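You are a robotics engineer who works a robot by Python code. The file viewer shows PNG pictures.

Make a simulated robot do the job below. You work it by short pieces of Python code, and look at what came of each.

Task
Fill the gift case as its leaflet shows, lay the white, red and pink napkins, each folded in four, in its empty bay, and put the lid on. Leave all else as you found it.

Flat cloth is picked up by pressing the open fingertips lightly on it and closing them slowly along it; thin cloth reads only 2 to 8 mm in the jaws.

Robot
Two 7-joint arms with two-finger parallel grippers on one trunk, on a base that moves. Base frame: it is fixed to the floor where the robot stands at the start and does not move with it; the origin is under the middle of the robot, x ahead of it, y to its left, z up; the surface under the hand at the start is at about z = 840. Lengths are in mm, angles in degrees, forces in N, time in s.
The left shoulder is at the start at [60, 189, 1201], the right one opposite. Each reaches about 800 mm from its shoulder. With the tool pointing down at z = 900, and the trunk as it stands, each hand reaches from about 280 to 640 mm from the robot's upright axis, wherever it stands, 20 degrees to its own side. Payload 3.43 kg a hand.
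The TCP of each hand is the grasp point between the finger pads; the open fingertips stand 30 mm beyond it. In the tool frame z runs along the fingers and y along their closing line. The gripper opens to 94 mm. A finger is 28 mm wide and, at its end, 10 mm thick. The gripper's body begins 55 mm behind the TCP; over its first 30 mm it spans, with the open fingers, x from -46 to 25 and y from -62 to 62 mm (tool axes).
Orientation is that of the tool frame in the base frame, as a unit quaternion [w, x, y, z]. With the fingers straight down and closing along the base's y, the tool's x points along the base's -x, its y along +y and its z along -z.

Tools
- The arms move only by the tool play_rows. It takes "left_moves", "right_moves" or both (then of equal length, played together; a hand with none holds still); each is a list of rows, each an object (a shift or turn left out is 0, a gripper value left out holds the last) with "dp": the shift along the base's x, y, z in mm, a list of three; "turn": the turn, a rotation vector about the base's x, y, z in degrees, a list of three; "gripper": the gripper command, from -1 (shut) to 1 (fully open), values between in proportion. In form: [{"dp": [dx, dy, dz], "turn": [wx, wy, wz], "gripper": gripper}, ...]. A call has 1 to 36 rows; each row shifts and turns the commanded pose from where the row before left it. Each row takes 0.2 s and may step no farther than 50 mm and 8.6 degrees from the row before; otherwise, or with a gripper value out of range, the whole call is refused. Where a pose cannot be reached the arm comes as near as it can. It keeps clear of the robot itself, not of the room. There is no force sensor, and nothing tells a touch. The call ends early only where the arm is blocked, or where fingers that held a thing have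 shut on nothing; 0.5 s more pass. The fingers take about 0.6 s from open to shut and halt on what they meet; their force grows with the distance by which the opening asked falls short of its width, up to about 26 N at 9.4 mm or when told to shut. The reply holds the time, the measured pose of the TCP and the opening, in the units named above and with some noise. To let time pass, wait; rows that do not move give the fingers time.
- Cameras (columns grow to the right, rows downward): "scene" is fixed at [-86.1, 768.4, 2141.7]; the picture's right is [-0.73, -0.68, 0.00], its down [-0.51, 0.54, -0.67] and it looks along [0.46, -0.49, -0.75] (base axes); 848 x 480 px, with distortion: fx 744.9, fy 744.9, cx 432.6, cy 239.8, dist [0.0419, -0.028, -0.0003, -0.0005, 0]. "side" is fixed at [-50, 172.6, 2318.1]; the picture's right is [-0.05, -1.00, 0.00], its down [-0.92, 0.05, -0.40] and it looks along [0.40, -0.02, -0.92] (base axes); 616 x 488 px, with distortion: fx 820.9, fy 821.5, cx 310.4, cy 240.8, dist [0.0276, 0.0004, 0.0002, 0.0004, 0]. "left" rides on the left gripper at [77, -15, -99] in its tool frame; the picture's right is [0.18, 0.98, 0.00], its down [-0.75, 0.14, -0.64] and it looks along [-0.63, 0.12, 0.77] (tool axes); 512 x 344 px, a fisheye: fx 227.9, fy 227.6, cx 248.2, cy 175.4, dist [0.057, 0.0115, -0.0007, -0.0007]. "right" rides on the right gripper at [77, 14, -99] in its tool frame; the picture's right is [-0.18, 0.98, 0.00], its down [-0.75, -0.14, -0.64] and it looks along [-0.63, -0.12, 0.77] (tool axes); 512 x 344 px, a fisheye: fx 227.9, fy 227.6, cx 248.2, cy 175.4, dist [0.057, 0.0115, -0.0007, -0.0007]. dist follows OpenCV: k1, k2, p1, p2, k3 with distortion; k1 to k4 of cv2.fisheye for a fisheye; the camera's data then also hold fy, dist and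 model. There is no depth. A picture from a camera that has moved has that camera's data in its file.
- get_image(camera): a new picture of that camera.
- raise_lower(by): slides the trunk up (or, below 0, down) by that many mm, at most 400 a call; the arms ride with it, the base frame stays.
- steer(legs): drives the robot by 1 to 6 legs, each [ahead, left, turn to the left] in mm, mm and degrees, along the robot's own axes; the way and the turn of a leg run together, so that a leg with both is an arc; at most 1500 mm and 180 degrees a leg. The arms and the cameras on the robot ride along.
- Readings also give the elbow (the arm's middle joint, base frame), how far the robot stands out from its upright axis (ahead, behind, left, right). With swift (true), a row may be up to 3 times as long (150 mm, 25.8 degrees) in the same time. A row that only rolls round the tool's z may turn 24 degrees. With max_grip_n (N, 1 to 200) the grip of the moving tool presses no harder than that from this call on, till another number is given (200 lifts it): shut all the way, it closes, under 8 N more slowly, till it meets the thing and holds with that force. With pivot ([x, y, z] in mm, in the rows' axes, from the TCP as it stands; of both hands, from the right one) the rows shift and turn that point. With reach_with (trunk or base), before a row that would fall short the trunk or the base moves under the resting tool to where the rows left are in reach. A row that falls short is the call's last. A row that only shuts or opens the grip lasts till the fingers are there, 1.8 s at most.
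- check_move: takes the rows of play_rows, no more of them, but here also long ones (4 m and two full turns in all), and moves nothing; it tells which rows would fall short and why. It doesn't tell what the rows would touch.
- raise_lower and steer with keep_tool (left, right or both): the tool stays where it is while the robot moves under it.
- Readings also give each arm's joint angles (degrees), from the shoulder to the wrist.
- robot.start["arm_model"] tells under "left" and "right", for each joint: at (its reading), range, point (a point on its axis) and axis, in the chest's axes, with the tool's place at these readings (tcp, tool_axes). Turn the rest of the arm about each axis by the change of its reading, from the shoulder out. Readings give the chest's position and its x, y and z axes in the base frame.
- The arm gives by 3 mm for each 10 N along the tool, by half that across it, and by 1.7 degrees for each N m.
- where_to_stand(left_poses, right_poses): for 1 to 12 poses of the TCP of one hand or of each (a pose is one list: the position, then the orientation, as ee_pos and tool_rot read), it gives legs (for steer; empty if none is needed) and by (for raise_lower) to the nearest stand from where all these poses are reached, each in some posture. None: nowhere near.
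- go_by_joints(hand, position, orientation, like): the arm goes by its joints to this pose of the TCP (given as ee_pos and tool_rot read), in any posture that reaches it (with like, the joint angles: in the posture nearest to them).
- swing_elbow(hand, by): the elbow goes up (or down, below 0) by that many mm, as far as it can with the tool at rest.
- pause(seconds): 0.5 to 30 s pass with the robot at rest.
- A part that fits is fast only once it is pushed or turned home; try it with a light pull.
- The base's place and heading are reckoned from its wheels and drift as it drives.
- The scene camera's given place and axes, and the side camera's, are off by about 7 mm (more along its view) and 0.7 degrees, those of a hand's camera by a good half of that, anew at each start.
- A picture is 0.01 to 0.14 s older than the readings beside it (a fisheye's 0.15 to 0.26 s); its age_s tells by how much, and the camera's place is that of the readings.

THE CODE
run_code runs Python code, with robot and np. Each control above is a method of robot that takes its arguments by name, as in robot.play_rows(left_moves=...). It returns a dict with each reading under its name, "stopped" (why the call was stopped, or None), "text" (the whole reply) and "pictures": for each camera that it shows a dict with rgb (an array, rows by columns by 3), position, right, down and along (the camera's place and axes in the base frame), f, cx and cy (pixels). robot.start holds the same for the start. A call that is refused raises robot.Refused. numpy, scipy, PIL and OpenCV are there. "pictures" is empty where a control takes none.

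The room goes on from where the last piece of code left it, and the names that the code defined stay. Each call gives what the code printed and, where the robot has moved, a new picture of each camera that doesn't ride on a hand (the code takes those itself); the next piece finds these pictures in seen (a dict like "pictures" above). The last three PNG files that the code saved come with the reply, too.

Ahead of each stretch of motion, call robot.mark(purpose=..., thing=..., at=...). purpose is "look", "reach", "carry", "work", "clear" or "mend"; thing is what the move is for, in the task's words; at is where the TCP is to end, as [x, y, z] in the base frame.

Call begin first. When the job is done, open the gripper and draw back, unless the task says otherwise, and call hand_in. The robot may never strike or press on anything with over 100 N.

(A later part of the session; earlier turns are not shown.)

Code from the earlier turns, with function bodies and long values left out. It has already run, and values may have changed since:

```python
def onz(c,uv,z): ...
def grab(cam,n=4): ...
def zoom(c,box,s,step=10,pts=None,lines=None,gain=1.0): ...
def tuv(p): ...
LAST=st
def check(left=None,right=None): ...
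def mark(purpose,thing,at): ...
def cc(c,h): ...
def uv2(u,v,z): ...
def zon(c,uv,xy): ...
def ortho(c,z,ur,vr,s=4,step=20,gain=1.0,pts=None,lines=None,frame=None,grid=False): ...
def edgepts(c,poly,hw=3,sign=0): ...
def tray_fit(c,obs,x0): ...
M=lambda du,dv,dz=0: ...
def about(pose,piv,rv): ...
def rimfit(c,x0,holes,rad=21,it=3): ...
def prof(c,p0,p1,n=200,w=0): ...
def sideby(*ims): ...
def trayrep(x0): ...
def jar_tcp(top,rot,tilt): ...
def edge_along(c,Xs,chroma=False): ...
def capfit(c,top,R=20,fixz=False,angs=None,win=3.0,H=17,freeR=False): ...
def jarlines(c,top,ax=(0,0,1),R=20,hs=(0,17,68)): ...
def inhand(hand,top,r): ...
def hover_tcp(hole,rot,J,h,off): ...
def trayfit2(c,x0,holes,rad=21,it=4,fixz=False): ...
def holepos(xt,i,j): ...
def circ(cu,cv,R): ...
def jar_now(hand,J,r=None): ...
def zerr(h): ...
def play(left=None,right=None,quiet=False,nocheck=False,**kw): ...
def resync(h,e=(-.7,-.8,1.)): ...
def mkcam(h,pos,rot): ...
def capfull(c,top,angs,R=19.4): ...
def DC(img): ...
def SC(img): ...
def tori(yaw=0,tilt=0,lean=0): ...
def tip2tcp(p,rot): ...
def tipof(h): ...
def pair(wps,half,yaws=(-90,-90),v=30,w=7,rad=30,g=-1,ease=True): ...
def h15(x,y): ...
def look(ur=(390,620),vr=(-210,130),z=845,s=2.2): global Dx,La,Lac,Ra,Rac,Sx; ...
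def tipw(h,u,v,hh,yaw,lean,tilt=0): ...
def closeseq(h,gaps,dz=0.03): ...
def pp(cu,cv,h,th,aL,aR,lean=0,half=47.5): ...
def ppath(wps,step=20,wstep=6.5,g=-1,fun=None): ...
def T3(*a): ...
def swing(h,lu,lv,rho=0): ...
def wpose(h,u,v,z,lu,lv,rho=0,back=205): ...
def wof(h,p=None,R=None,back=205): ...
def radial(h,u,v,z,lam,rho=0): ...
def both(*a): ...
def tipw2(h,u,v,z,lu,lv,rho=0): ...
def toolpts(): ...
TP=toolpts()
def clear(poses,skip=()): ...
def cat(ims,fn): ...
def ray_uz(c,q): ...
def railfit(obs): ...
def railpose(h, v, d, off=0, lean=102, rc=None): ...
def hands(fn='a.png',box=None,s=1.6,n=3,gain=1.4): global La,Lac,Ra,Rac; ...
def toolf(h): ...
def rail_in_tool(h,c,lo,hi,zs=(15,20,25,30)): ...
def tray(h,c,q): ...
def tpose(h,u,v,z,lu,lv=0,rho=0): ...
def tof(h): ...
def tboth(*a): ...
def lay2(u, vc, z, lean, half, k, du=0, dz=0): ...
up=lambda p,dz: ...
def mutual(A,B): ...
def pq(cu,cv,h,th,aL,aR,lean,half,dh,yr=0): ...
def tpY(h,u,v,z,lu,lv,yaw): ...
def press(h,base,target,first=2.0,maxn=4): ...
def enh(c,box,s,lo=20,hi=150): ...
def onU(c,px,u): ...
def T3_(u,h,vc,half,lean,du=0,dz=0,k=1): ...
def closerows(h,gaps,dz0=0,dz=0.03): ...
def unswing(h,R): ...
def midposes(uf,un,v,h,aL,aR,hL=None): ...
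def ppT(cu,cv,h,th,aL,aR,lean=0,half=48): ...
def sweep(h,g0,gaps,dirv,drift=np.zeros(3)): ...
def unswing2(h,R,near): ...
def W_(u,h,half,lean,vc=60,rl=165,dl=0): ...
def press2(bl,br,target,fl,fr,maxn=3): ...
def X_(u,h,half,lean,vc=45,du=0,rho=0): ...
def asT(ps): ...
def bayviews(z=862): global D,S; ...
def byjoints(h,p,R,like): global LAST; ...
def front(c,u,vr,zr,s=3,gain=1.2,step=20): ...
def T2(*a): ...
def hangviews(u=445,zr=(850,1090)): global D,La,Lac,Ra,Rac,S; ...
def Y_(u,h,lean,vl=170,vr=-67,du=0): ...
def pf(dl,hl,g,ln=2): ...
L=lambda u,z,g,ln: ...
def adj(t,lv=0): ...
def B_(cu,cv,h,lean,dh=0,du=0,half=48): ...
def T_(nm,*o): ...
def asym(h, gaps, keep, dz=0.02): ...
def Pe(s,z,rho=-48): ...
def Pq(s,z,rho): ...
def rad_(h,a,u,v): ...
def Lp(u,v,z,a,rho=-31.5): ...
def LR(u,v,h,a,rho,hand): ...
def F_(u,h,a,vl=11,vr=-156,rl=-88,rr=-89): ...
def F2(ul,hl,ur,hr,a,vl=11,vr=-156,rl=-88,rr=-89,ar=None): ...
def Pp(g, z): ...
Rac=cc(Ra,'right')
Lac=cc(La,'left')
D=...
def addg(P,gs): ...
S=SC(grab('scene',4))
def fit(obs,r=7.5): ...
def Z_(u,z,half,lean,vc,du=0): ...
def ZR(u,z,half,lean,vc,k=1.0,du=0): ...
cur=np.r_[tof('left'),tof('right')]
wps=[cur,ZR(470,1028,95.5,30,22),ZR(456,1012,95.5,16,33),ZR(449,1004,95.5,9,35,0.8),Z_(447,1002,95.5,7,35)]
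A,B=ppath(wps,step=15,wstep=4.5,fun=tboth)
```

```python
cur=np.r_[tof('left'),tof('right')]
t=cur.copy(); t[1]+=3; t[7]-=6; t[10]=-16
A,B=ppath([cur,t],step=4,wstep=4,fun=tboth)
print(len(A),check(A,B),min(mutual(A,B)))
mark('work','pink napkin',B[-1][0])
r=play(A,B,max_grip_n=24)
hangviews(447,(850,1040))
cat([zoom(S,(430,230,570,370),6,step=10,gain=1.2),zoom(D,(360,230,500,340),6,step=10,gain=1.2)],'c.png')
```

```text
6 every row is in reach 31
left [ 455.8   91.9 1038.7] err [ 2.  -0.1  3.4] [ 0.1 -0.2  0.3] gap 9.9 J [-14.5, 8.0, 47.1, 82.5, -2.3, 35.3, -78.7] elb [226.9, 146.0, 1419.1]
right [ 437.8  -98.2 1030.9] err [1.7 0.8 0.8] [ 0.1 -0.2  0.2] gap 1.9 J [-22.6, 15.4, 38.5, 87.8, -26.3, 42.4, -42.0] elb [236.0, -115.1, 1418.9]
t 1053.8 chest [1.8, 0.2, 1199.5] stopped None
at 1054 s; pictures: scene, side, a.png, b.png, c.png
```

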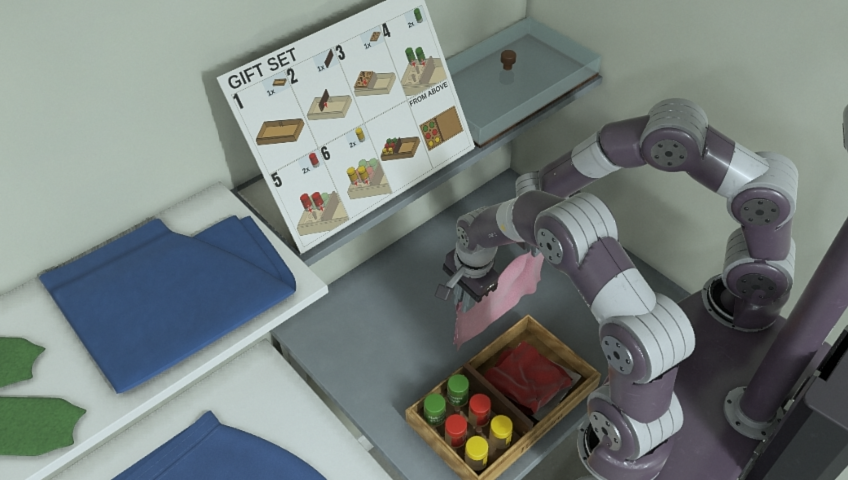

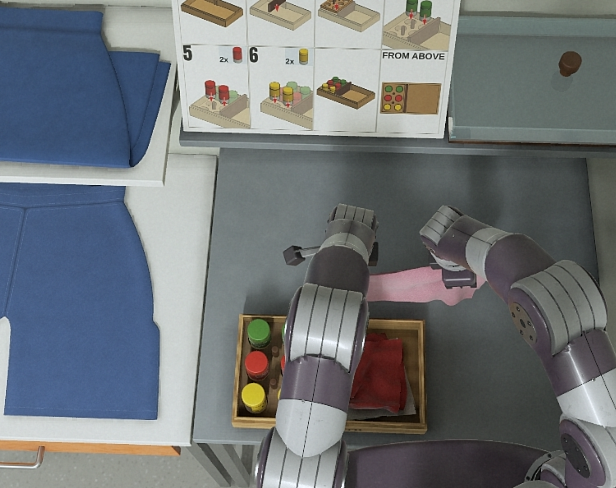

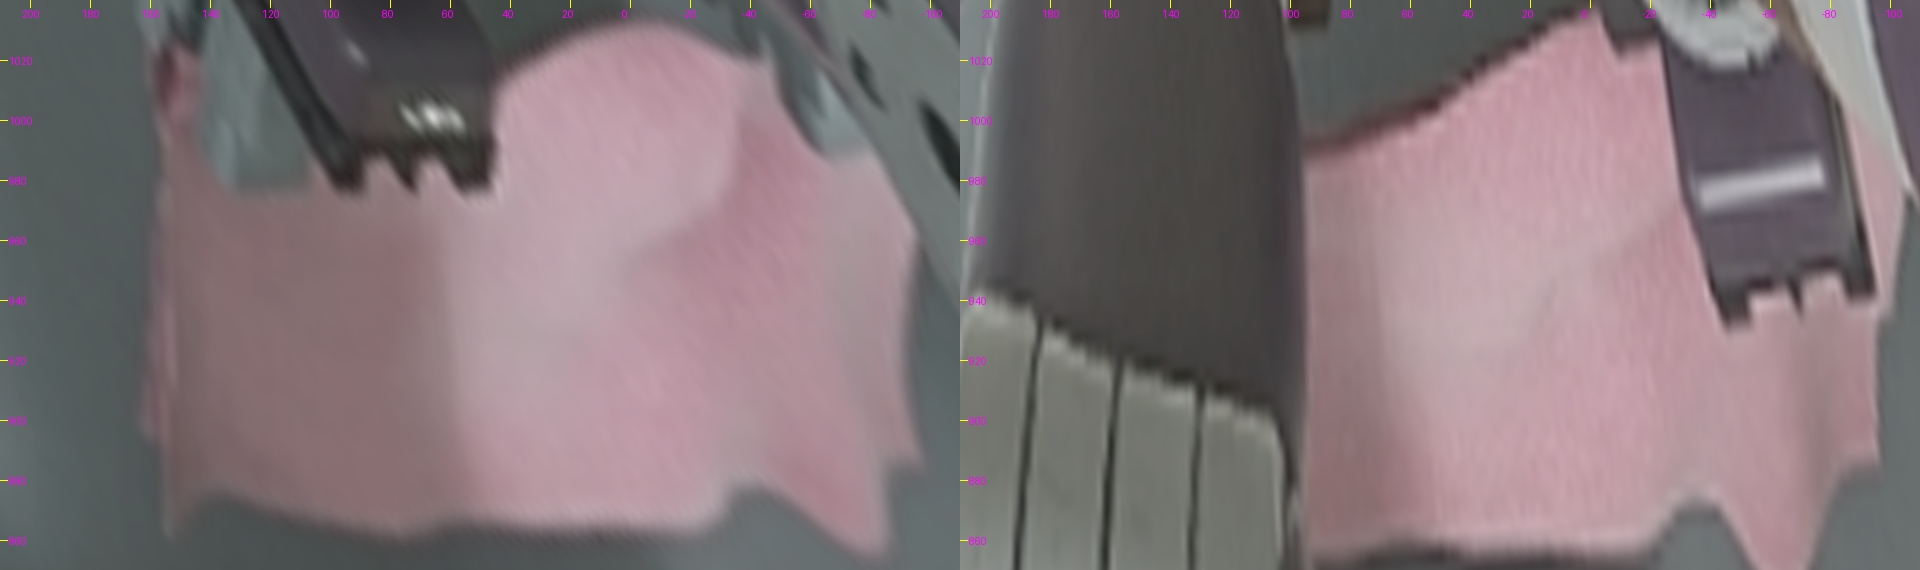

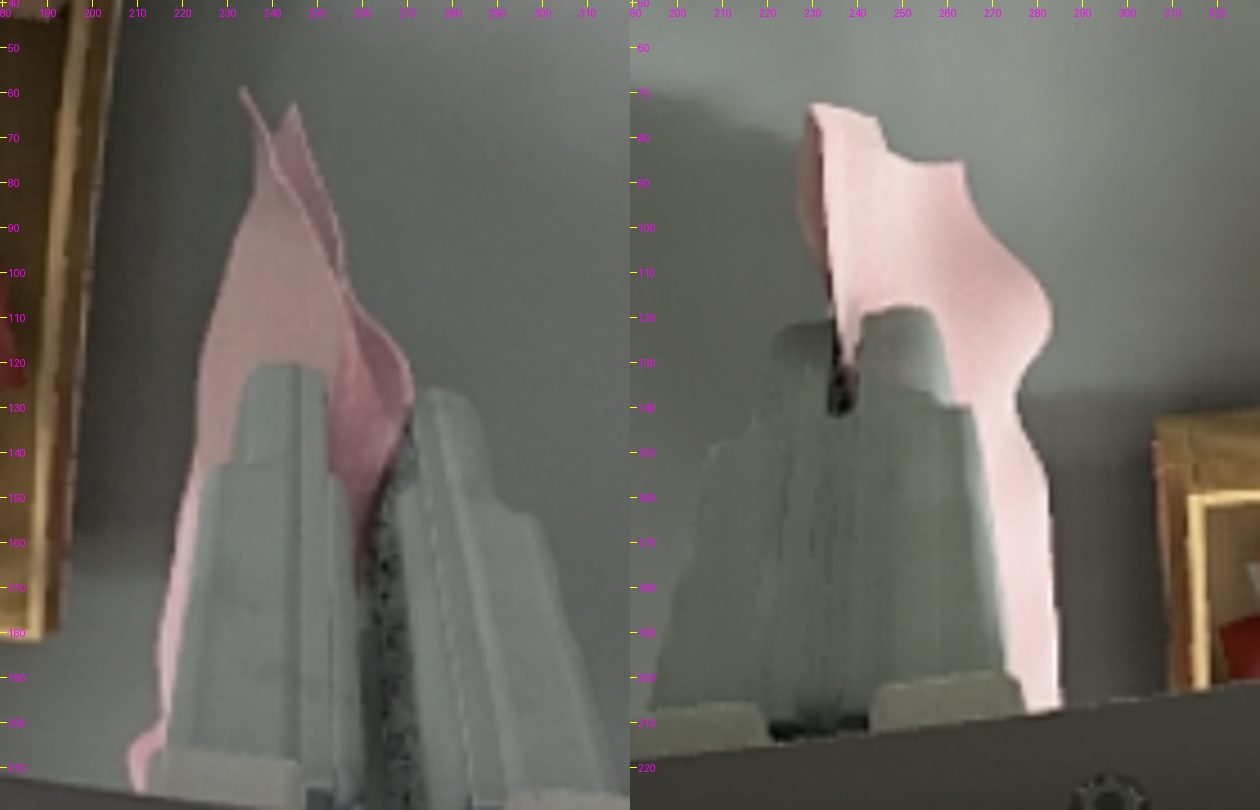

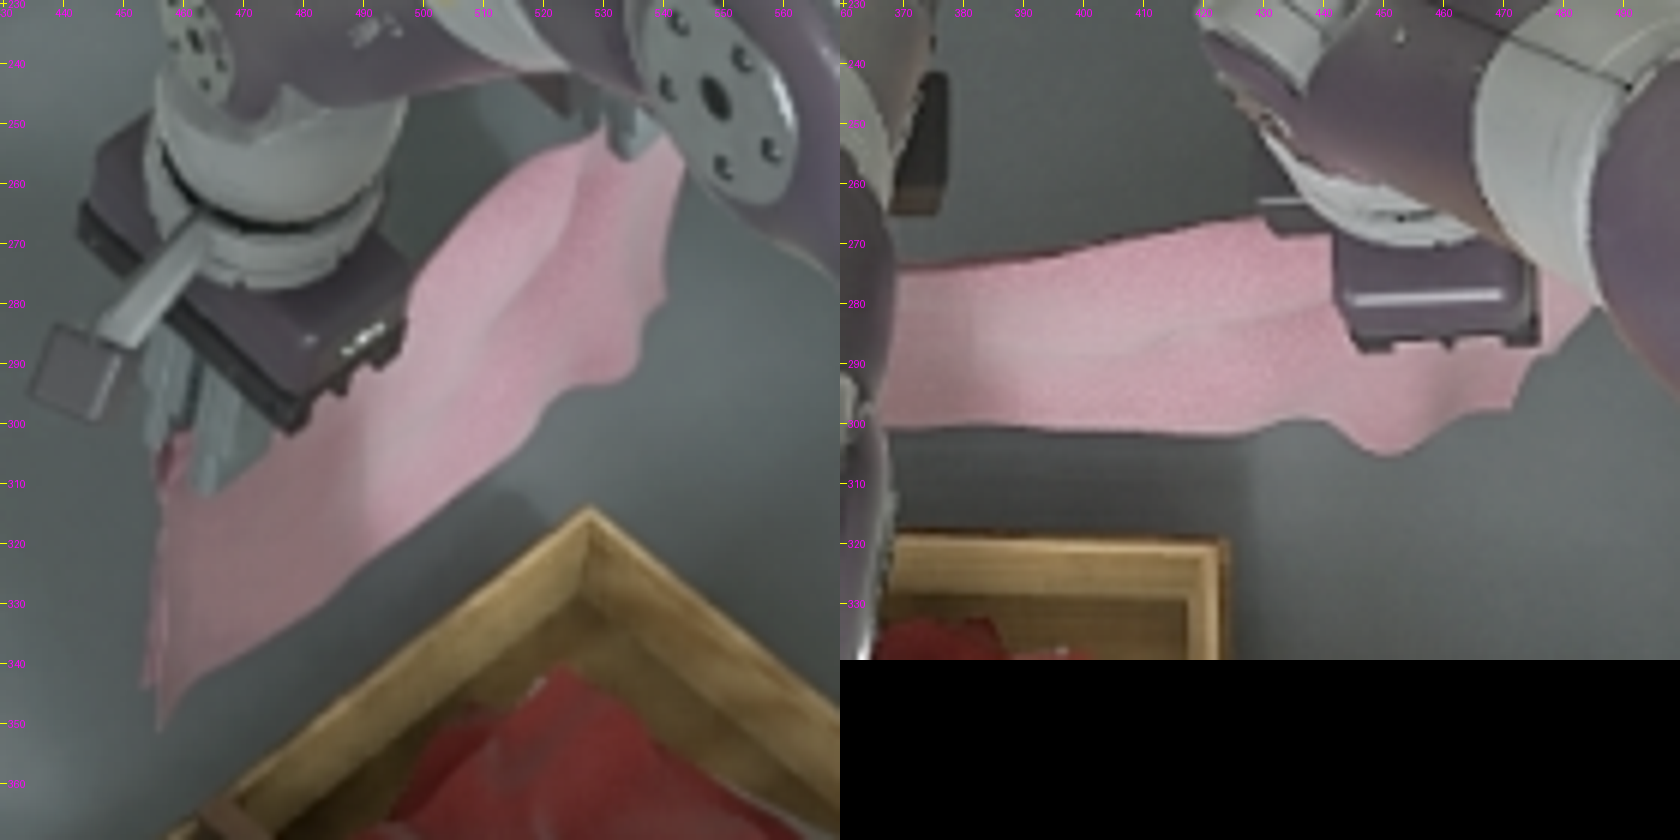

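```python
T_('LF',(S,(456,351)),(Lac,(233.5,58.5)))
T_('LB',(S,(453,344)),(Lac,(245,62.5)))
T_('RF',(S,(540.5,279.5)),(Rac,(263,75.5)),(D,(471,297.5)))
T_('RB?',(Rac,(246,72)),(D,(478,288)))
T_('R end top',(S,(543.5,256)),(Rac,(230,63)))
T_('flute',(S,(534,292)),(Rac,(283,109)),(D,(451,305)))
T_('mid hem',(S,(505,312)),(D,(400,301.5)))
T_('hump',(S,(518,256)),(D,(428,266)))
T_('mid top',(S,(497,279)),(D,(394,272)))
cat([zoom(Rac,(210,50,300,140),10,step=5,gain=1.0),zoom(D,(440,255,500,315),15,step=5,gain=1.2)],'c.png')
```

```text
LF [440.5 158.7 875.2] [1.4 1.4]
LB [451.5 158.  887.2] [0.6 0.6]
RF [446.9 -99.1 883.2] [1.3 4.3 3.1]
RB? [ 459.7 -107.6  901.6] [1.3 1.3]
R end top [ 465.7 -118.9  931.4] [1. 1.]
flute [429.9 -60.3 888.2] [2.1 4.  2.1]
mid hem [427.8  35.4 907.8] [0.4 0.4]
hump [ 439.7    1.8 1049. ] [1.8 1.8]
mid top [ 440.    55.5 1021. ] [0.3 0.3]
at 1054 s; pictures: c.png
```

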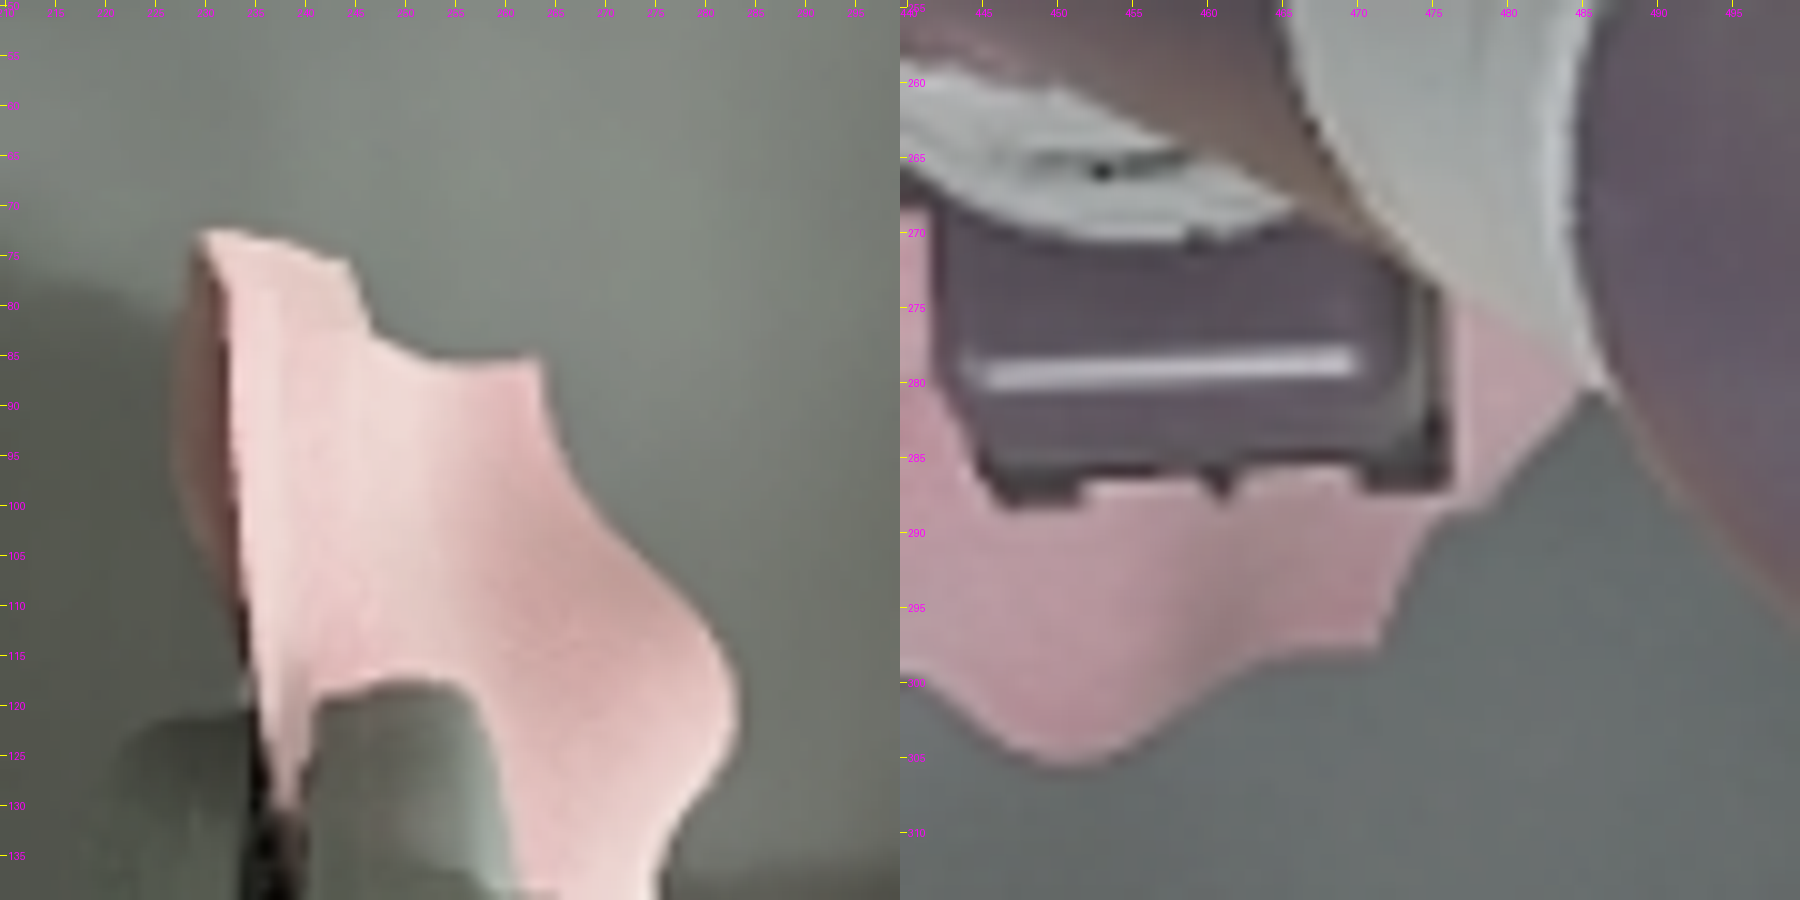

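```python
def V_(u,h,lean,lv=-16,vc=33.5,half=100,lvl=0):
    return (u,vc+half,840+h+3.5,lean,lvl,0, u,vc-half,840+h-0.5,lean,lv,0)
cur=np.r_[tof('left'),tof('right')]; print(cur.round(1))
w1=[cur,V_(520,166,17),V_(600,150,30)]
w2=[V_(600,150,30),V_(585,127,28),V_(560,106,25,-15),V_(527,79,21,-13),V_(494,47,16,-10),V_(470,22,12,-7),V_(461,12,10,-6)]
A,B=ppath(w1,step=14,wstep=4,fun=tboth); A2,B2=ppath(w2,step=10,wstep=4,fun=tboth)
print(len(A),len(A2),check(A+A2,B+B2),min(mutual(A+A2,B+B2))); print(clear(A+A2)); print(clear(B+B2))
print(TP[:,2].min(), np.round(wof('left',A[-1][0],A[-1][1])))
```

```text
[ 447.   133.5 1005.5    7.     0.     0.   447.   -66.5 1001.5    7.   -16.     0. ]
13 22 every row is in reach 31
{'shelf': (25, 12), 'leaflet': (32, 11), 'wshelf': (191, 2), 'wall': (426, 0), 'case': (27, 34), 'jars': (23, 34), 'table': (12, 34)}
{'shelf': (29, 11), 'leaflet': (37, 11), 'wshelf': (346, 5), 'wall': (192, 34), 'case': (26, 34), 'jars': (189, 30), 'table': (6, 34)}
-245.0 [ 482.  134. 1197.   30.    0.   -0.]
at 1054 s; pictures: scene, side
```

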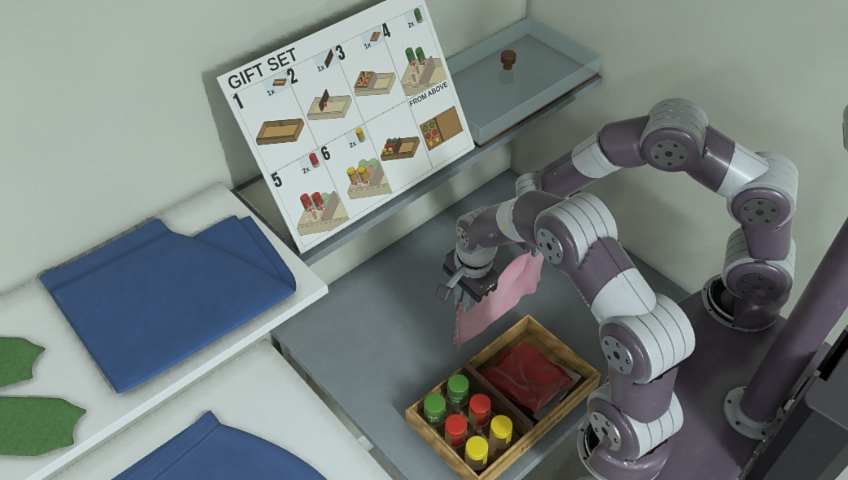

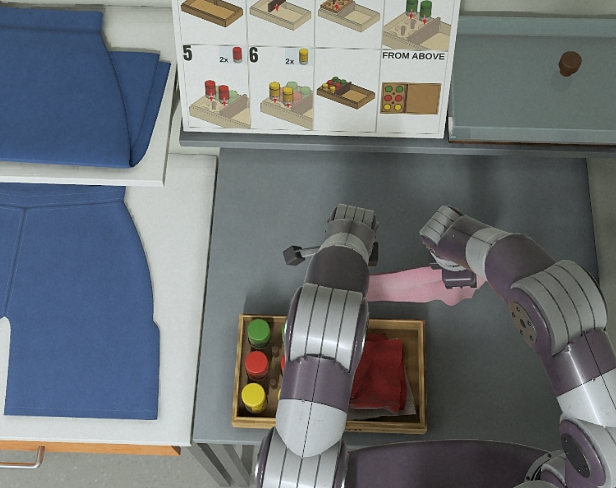

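```python
mark('carry','pink napkin',A[-1][0])
r=play(A,B,max_grip_n=24)
hangviews(600,(840,1030))
hands('b.png')
```

```text
left [ 596.9   78.8 1022.5] err [ 2.1 -0.1  3. ] [-0.   0.1  0.2] gap 10.2 J [-13.1, 24.3, 45.9, 64.1, -13.9, 16.4, -69.6] elb [281.1, 138.0, 1366.0]
right [ 578.9 -111.4 1015.8] err [1.6 1.  1.4] [-0.2  0.1  0.1] gap 1.9 J [-18.5, 27.7, 42.2, 67.5, -55.3, 32.5, -21.0] elb [282.9, -114.2, 1362.9]
t 1057.4 chest [2.4, -0.1, 1199.6] stopped None
at 1057 s; pictures: scene, side, a.png, b.png
```

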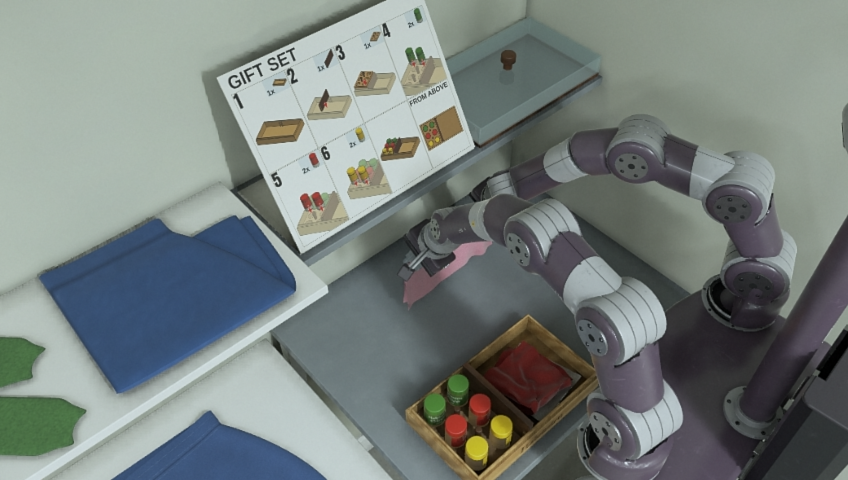

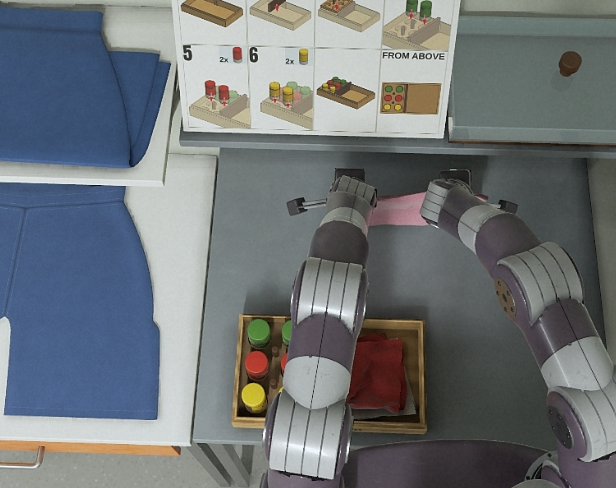

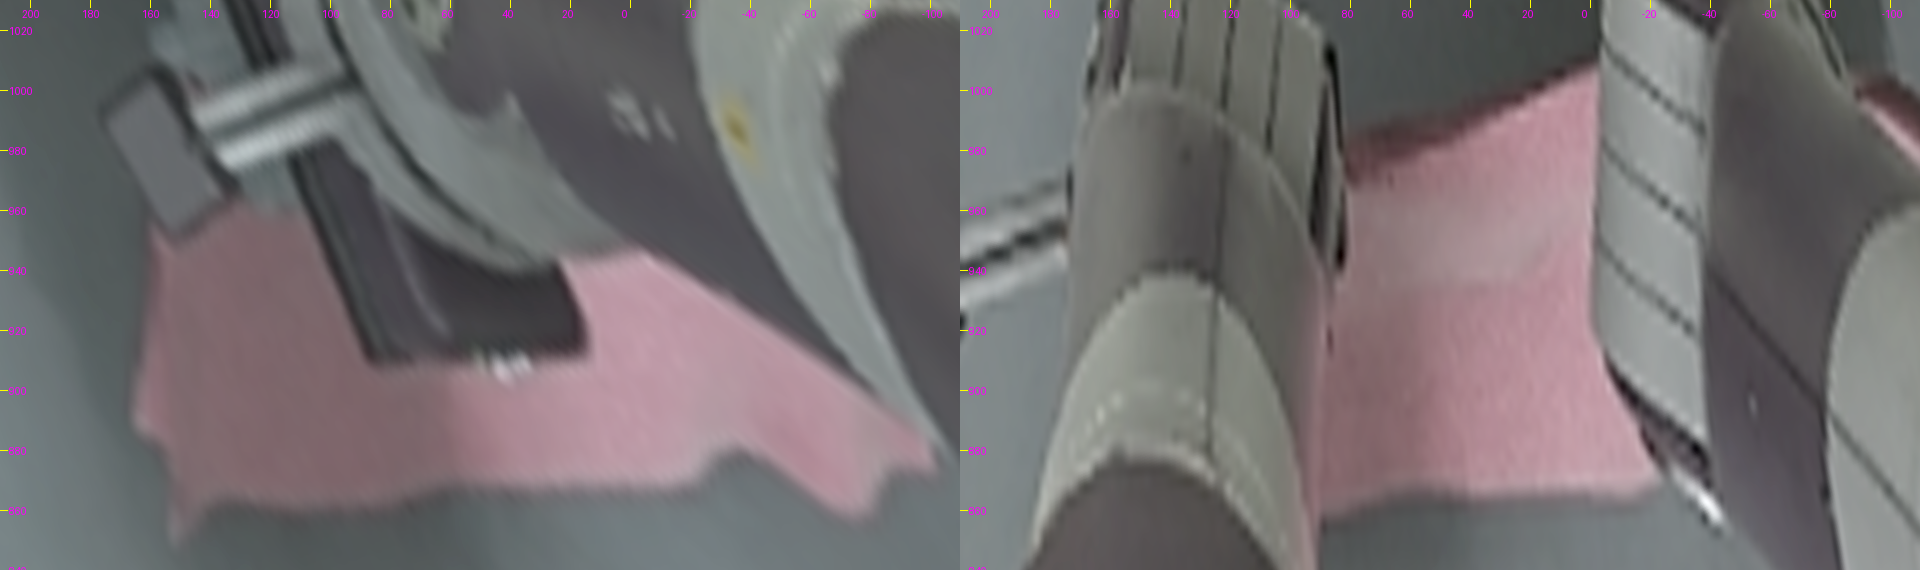

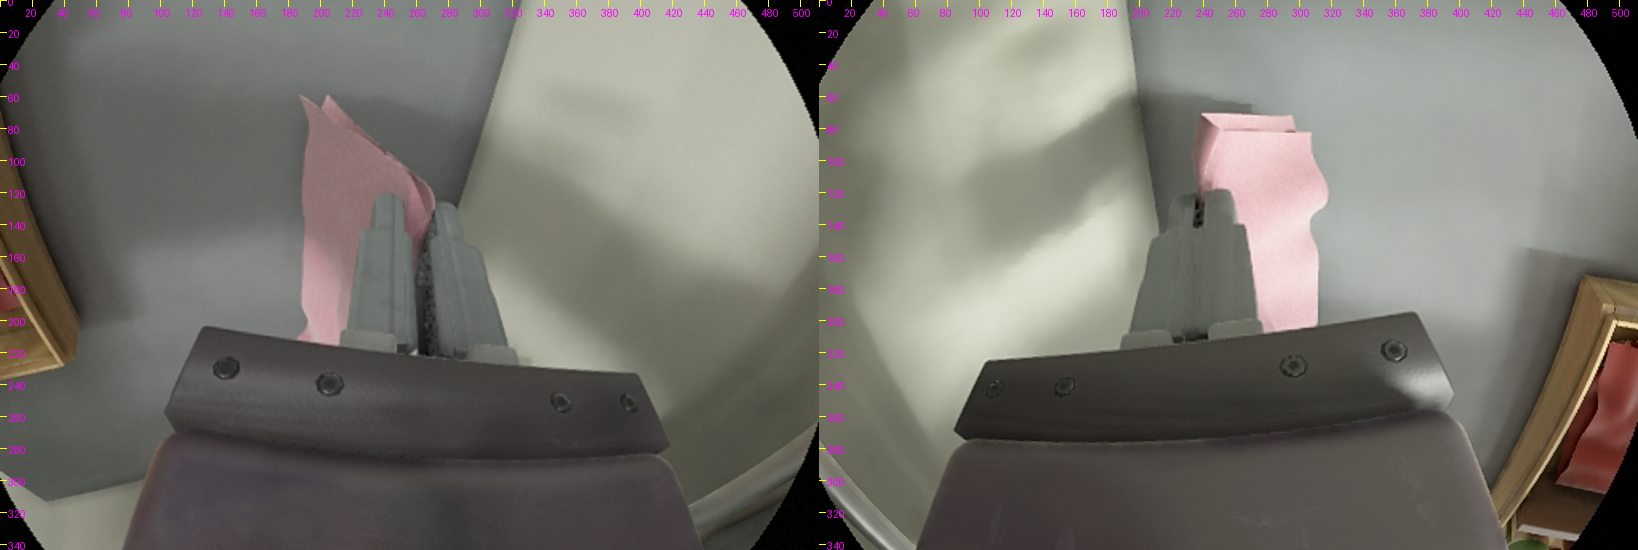

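```python
cur=np.r_[tof('left'),tof('right')]
w2=[cur,V_(588,133,29),V_(560,116,26,-15),V_(530,91,22,-13)]
A2,B2=ppath(w2,step=8,wstep=4,fun=tboth)
print(len(A2),check(A2,B2),min(mutual(A2,B2))); print(clear(A2)); print(clear(B2))
mark('work','pink napkin',A2[-1][0])
r=play(A2,B2,max_grip_n=24)
hands('b.png')
cat([zoom(Lac,(190,20,340,170),5.5,step=10,gain=1.3),zoom(Rac,(160,20,310,170),5.5,step=10,gain=1.1)],'c.png')
```

```text
14 every row is in reach 35
{'shelf': (26, 0), 'leaflet': (35, 0), 'wshelf': (203, 0), 'wall': (426, 0), 'case': (103, 13), 'jars': (92, 13), 'table': (86, 13)}
{'shelf': (32, 0), 'leaflet': (39, 0), 'wshelf': (350, 0), 'wall': (206, 13), 'case': (89, 13), 'jars': (200, 13), 'table': (79, 13)}
left [530.4  85.3 964.6] err [1.5 0.3 2.3] [0.1 0.  0.1] gap 10.1 J [-13.9, 21.9, 51.8, 71.7, -15.0, 13.3, -67.3] elb [275.0, 135.9, 1359.1]
right [ 512.3 -106.7  958.1] err [1.2 0.9 0.5] [ 0.1 -0.   0.2] gap 1.9 J [-19.4, 25.0, 48.5, 74.9, -53.5, 26.1, -17.8] elb [276.1, -113.1, 1356.0]
t 1060.7 chest [2.3, 0.0, 1199.6] stopped None
at 1061 s; pictures: scene, side, b.png, c.png
```

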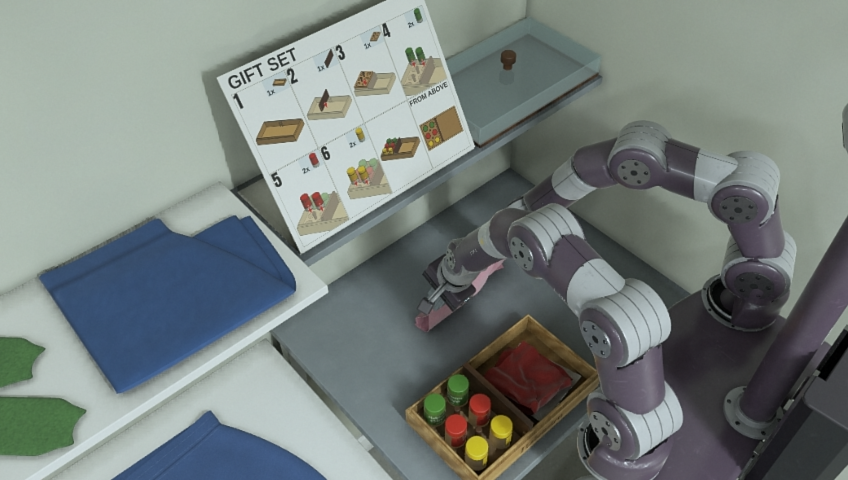

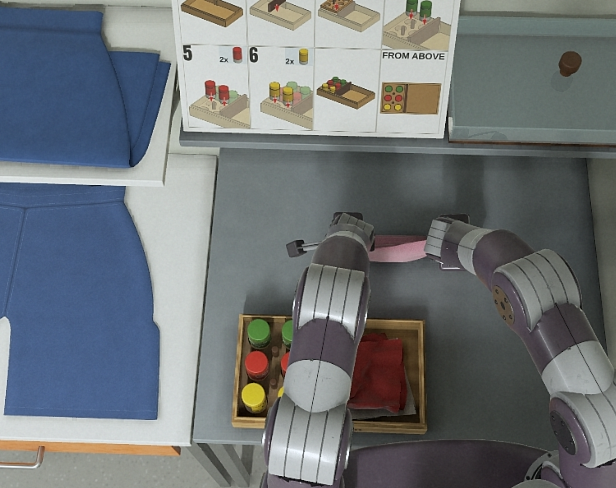

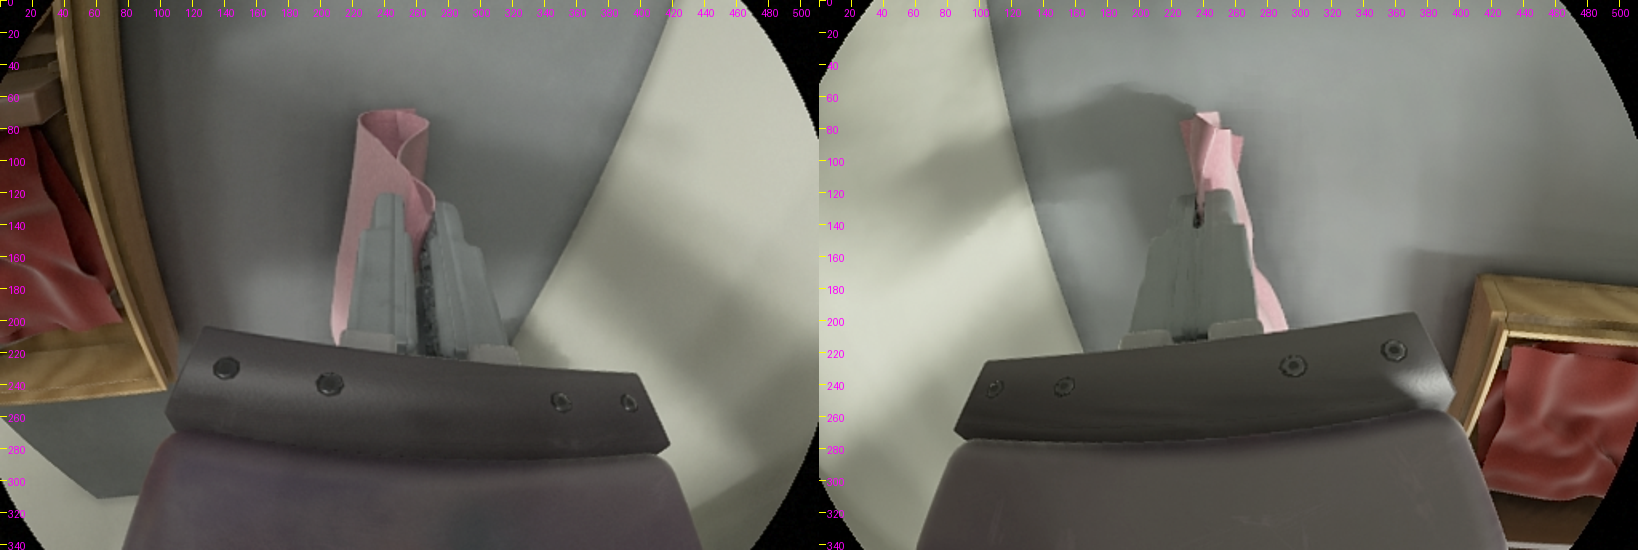

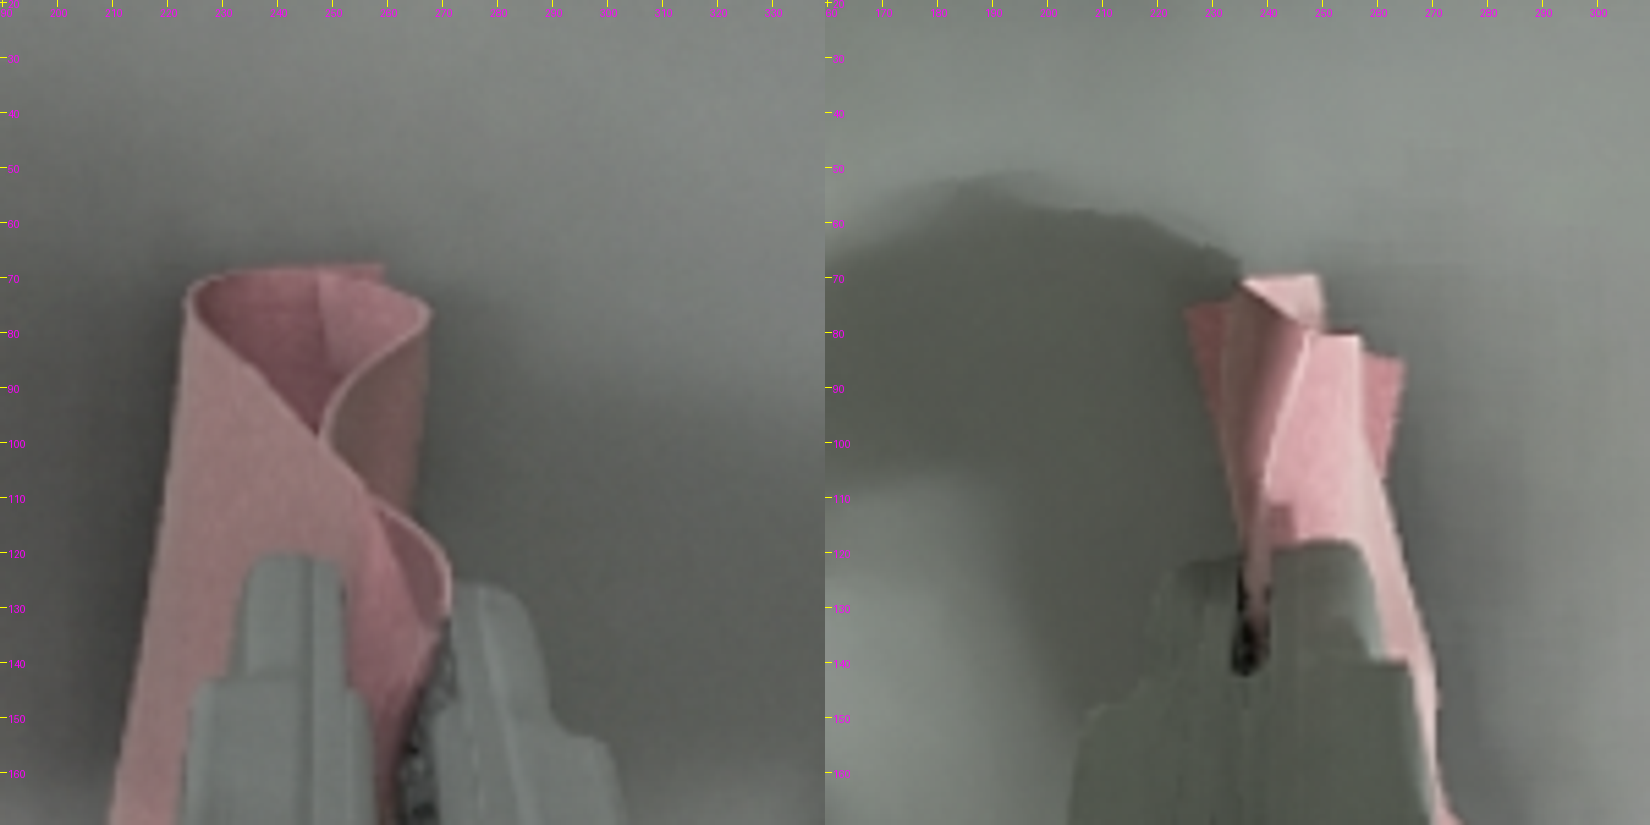

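```python
S=SC(grab('scene',6)); D=DC(grab('side',6))
cat([zoom(S,(400,245,520,345),7,step=10,gain=1.3),zoom(D,(350,205,470,285),7,step=10,gain=1.3)],'a.png')
cat([zoom(Lac,(205,55,290,140),10,step=5,gain=1.5),zoom(Rac,(205,55,290,140),10,step=5,gain=1.15)],'c.png')
for nm,c,q in (('LF',Lac,(259,67.5)),('LB',Lac,(248,68.5)),('Lbend',Lac,(268,76)),('LFbend',Lac,(223,73)),('R1',Rac,(265,85)),('R2',Rac,(225,76))):
    print(nm,tuv(onz(c,q,842)).round(0))
```

```text
LF [571. 159. 842.]
LB [559. 157. 842.]
Lbend [583. 151. 842.]
LFbend [535. 151. 842.]
R1 [547. -89. 842.]
R2 [ 590. -103.  842.]
at 1061 s; pictures: a.png, c.png
```

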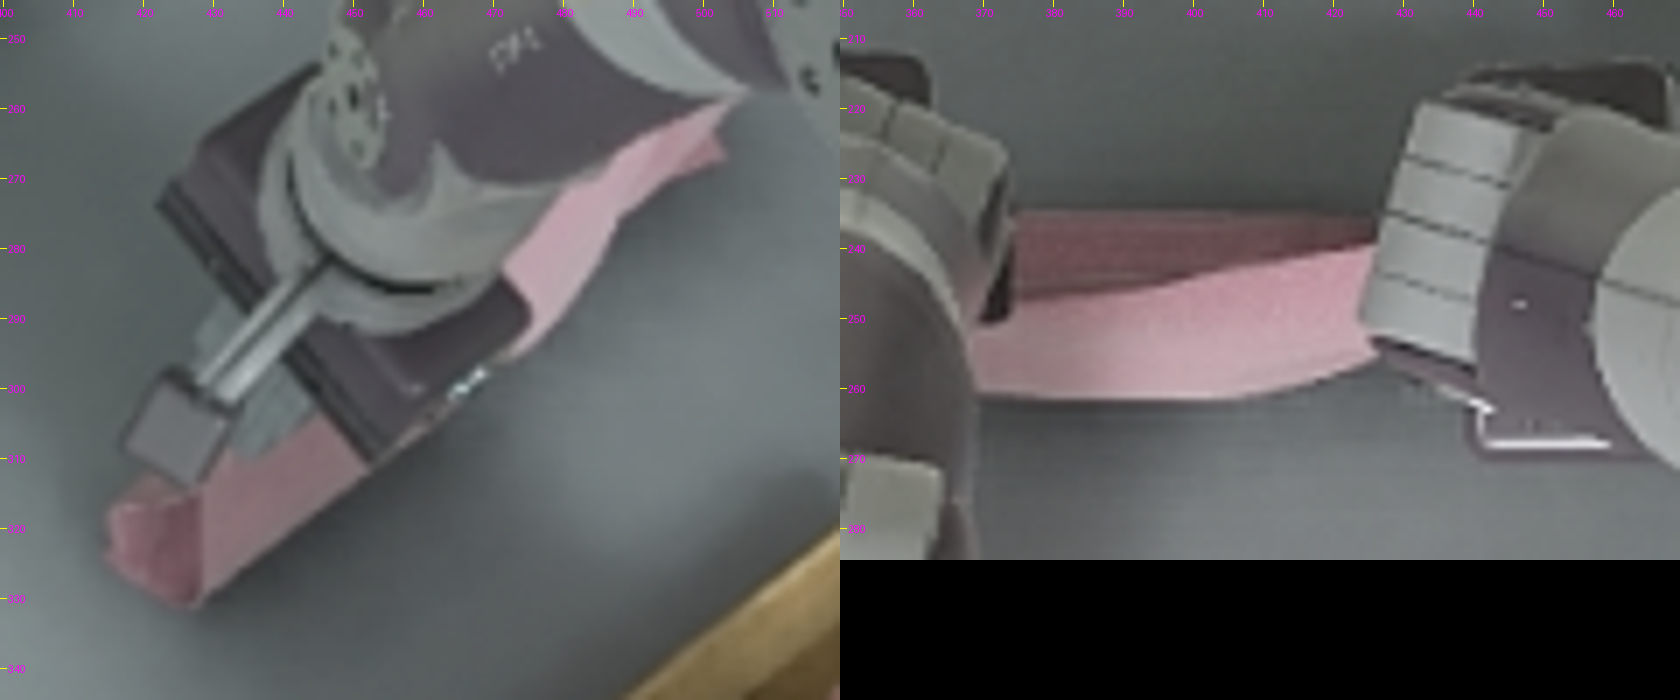

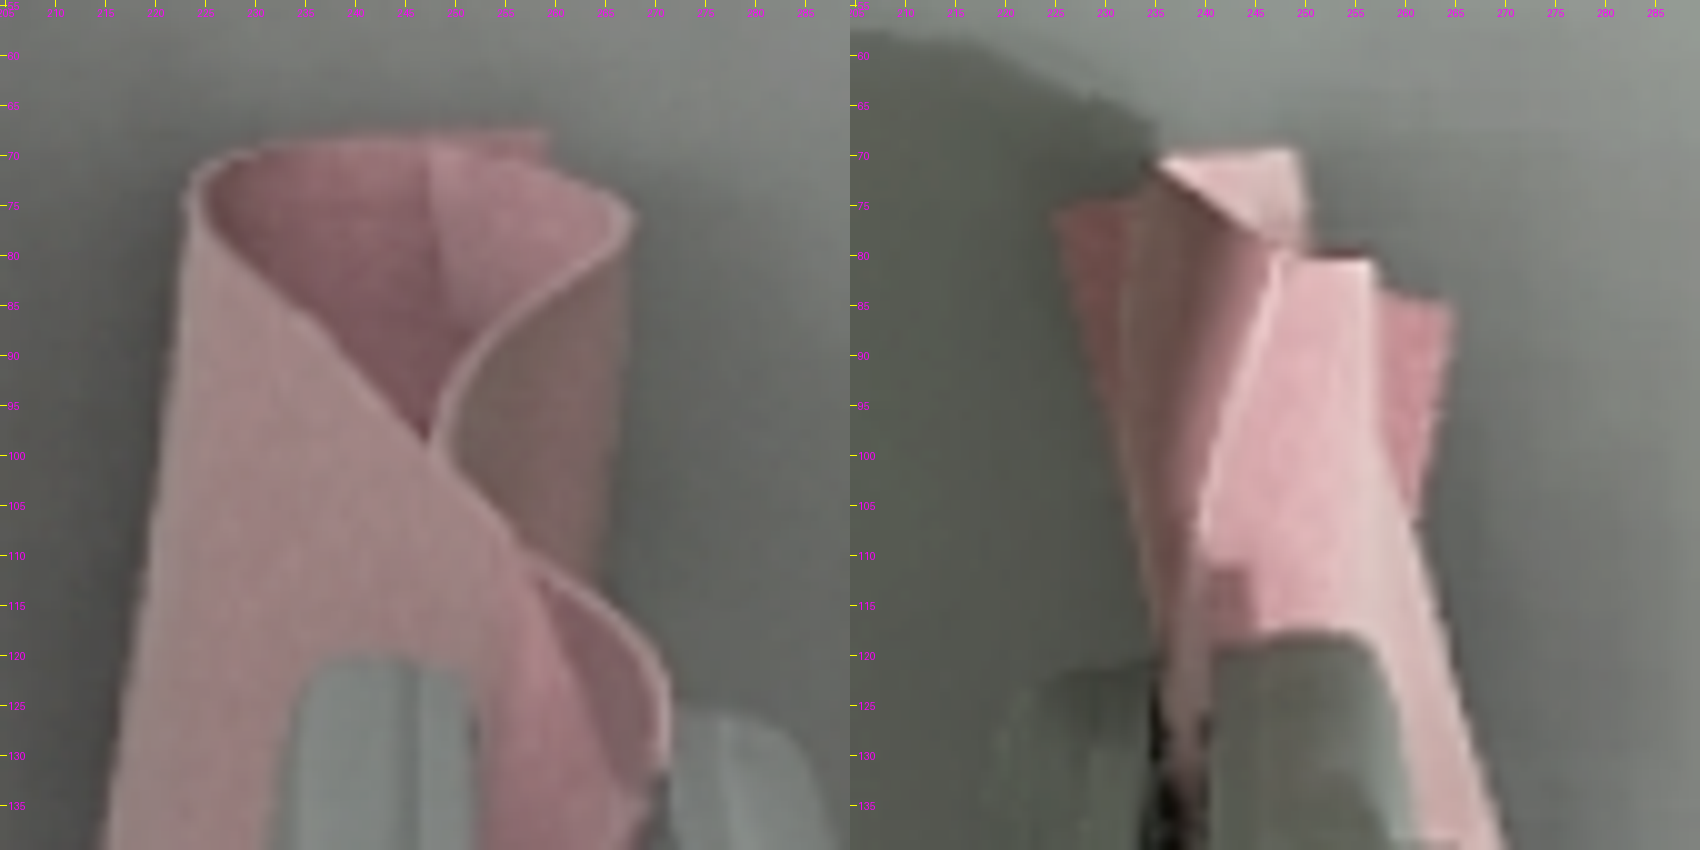

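```python
cur=np.r_[tof('left'),tof('right')]
w2=[cur,V_(531,111,13,-16)]
A2,B2=ppath(w2,step=5,wstep=2.5,fun=tboth)
print(len(A2),check(A2,B2),min(mutual(A2,B2))); print(clear(A2)); print(clear(B2))
mark('mend','pink napkin',A2[-1][0])
r=play(A2,B2,max_grip_n=24)
hands('b.png')
S=SC(grab('scene',6)); D=DC(grab('side',6))
cat([zoom(S,(400,235,530,345),6.5,step=10,gain=1.3),zoom(D,(350,205,490,285),6.5,step=10,gain=1.3)],'a.png')
cat([zoom(Lac,(195,45,290,140),9,step=5,gain=1.5),zoom(Rac,(205,45,300,140),9,step=5,gain=1.15)],'c.png')
```

```text
6 every row is in reach 32
{'shelf': (31, 5), 'leaflet': (34, 5), 'wshelf': (220, 5), 'wall': (426, 0), 'case': (105, 0), 'jars': (94, 0), 'table': (88, 0)}
{'shelf': (33, 5), 'leaflet': (40, 5), 'wshelf': (349, 5), 'wall': (206, 0), 'case': (91, 0), 'jars': (200, 0), 'table': (81, 0)}
left [536.3  84.5 986.5] err [ 2.  -0.   2.8] [ 0.3 -0.   0.1] gap 10.1 J [-13.3, 26.9, 42.3, 68.7, -4.2, 29.2, -78.5] elb [286.0, 134.8, 1364.9]
right [ 518.4 -106.5  979.5] err [ 1.7 -0.   0.9] [ 0.1 -0.1 -0.1] gap 1.9 J [-18.9, 32.2, 35.0, 74.5, -34.0, 37.6, -38.5] elb [291.0, -110.1, 1364.0]
t 1062.4 chest [2.5, 0.0, 1199.6] stopped None
at 1063 s; pictures: scene, side, b.png, a.png, c.png
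```

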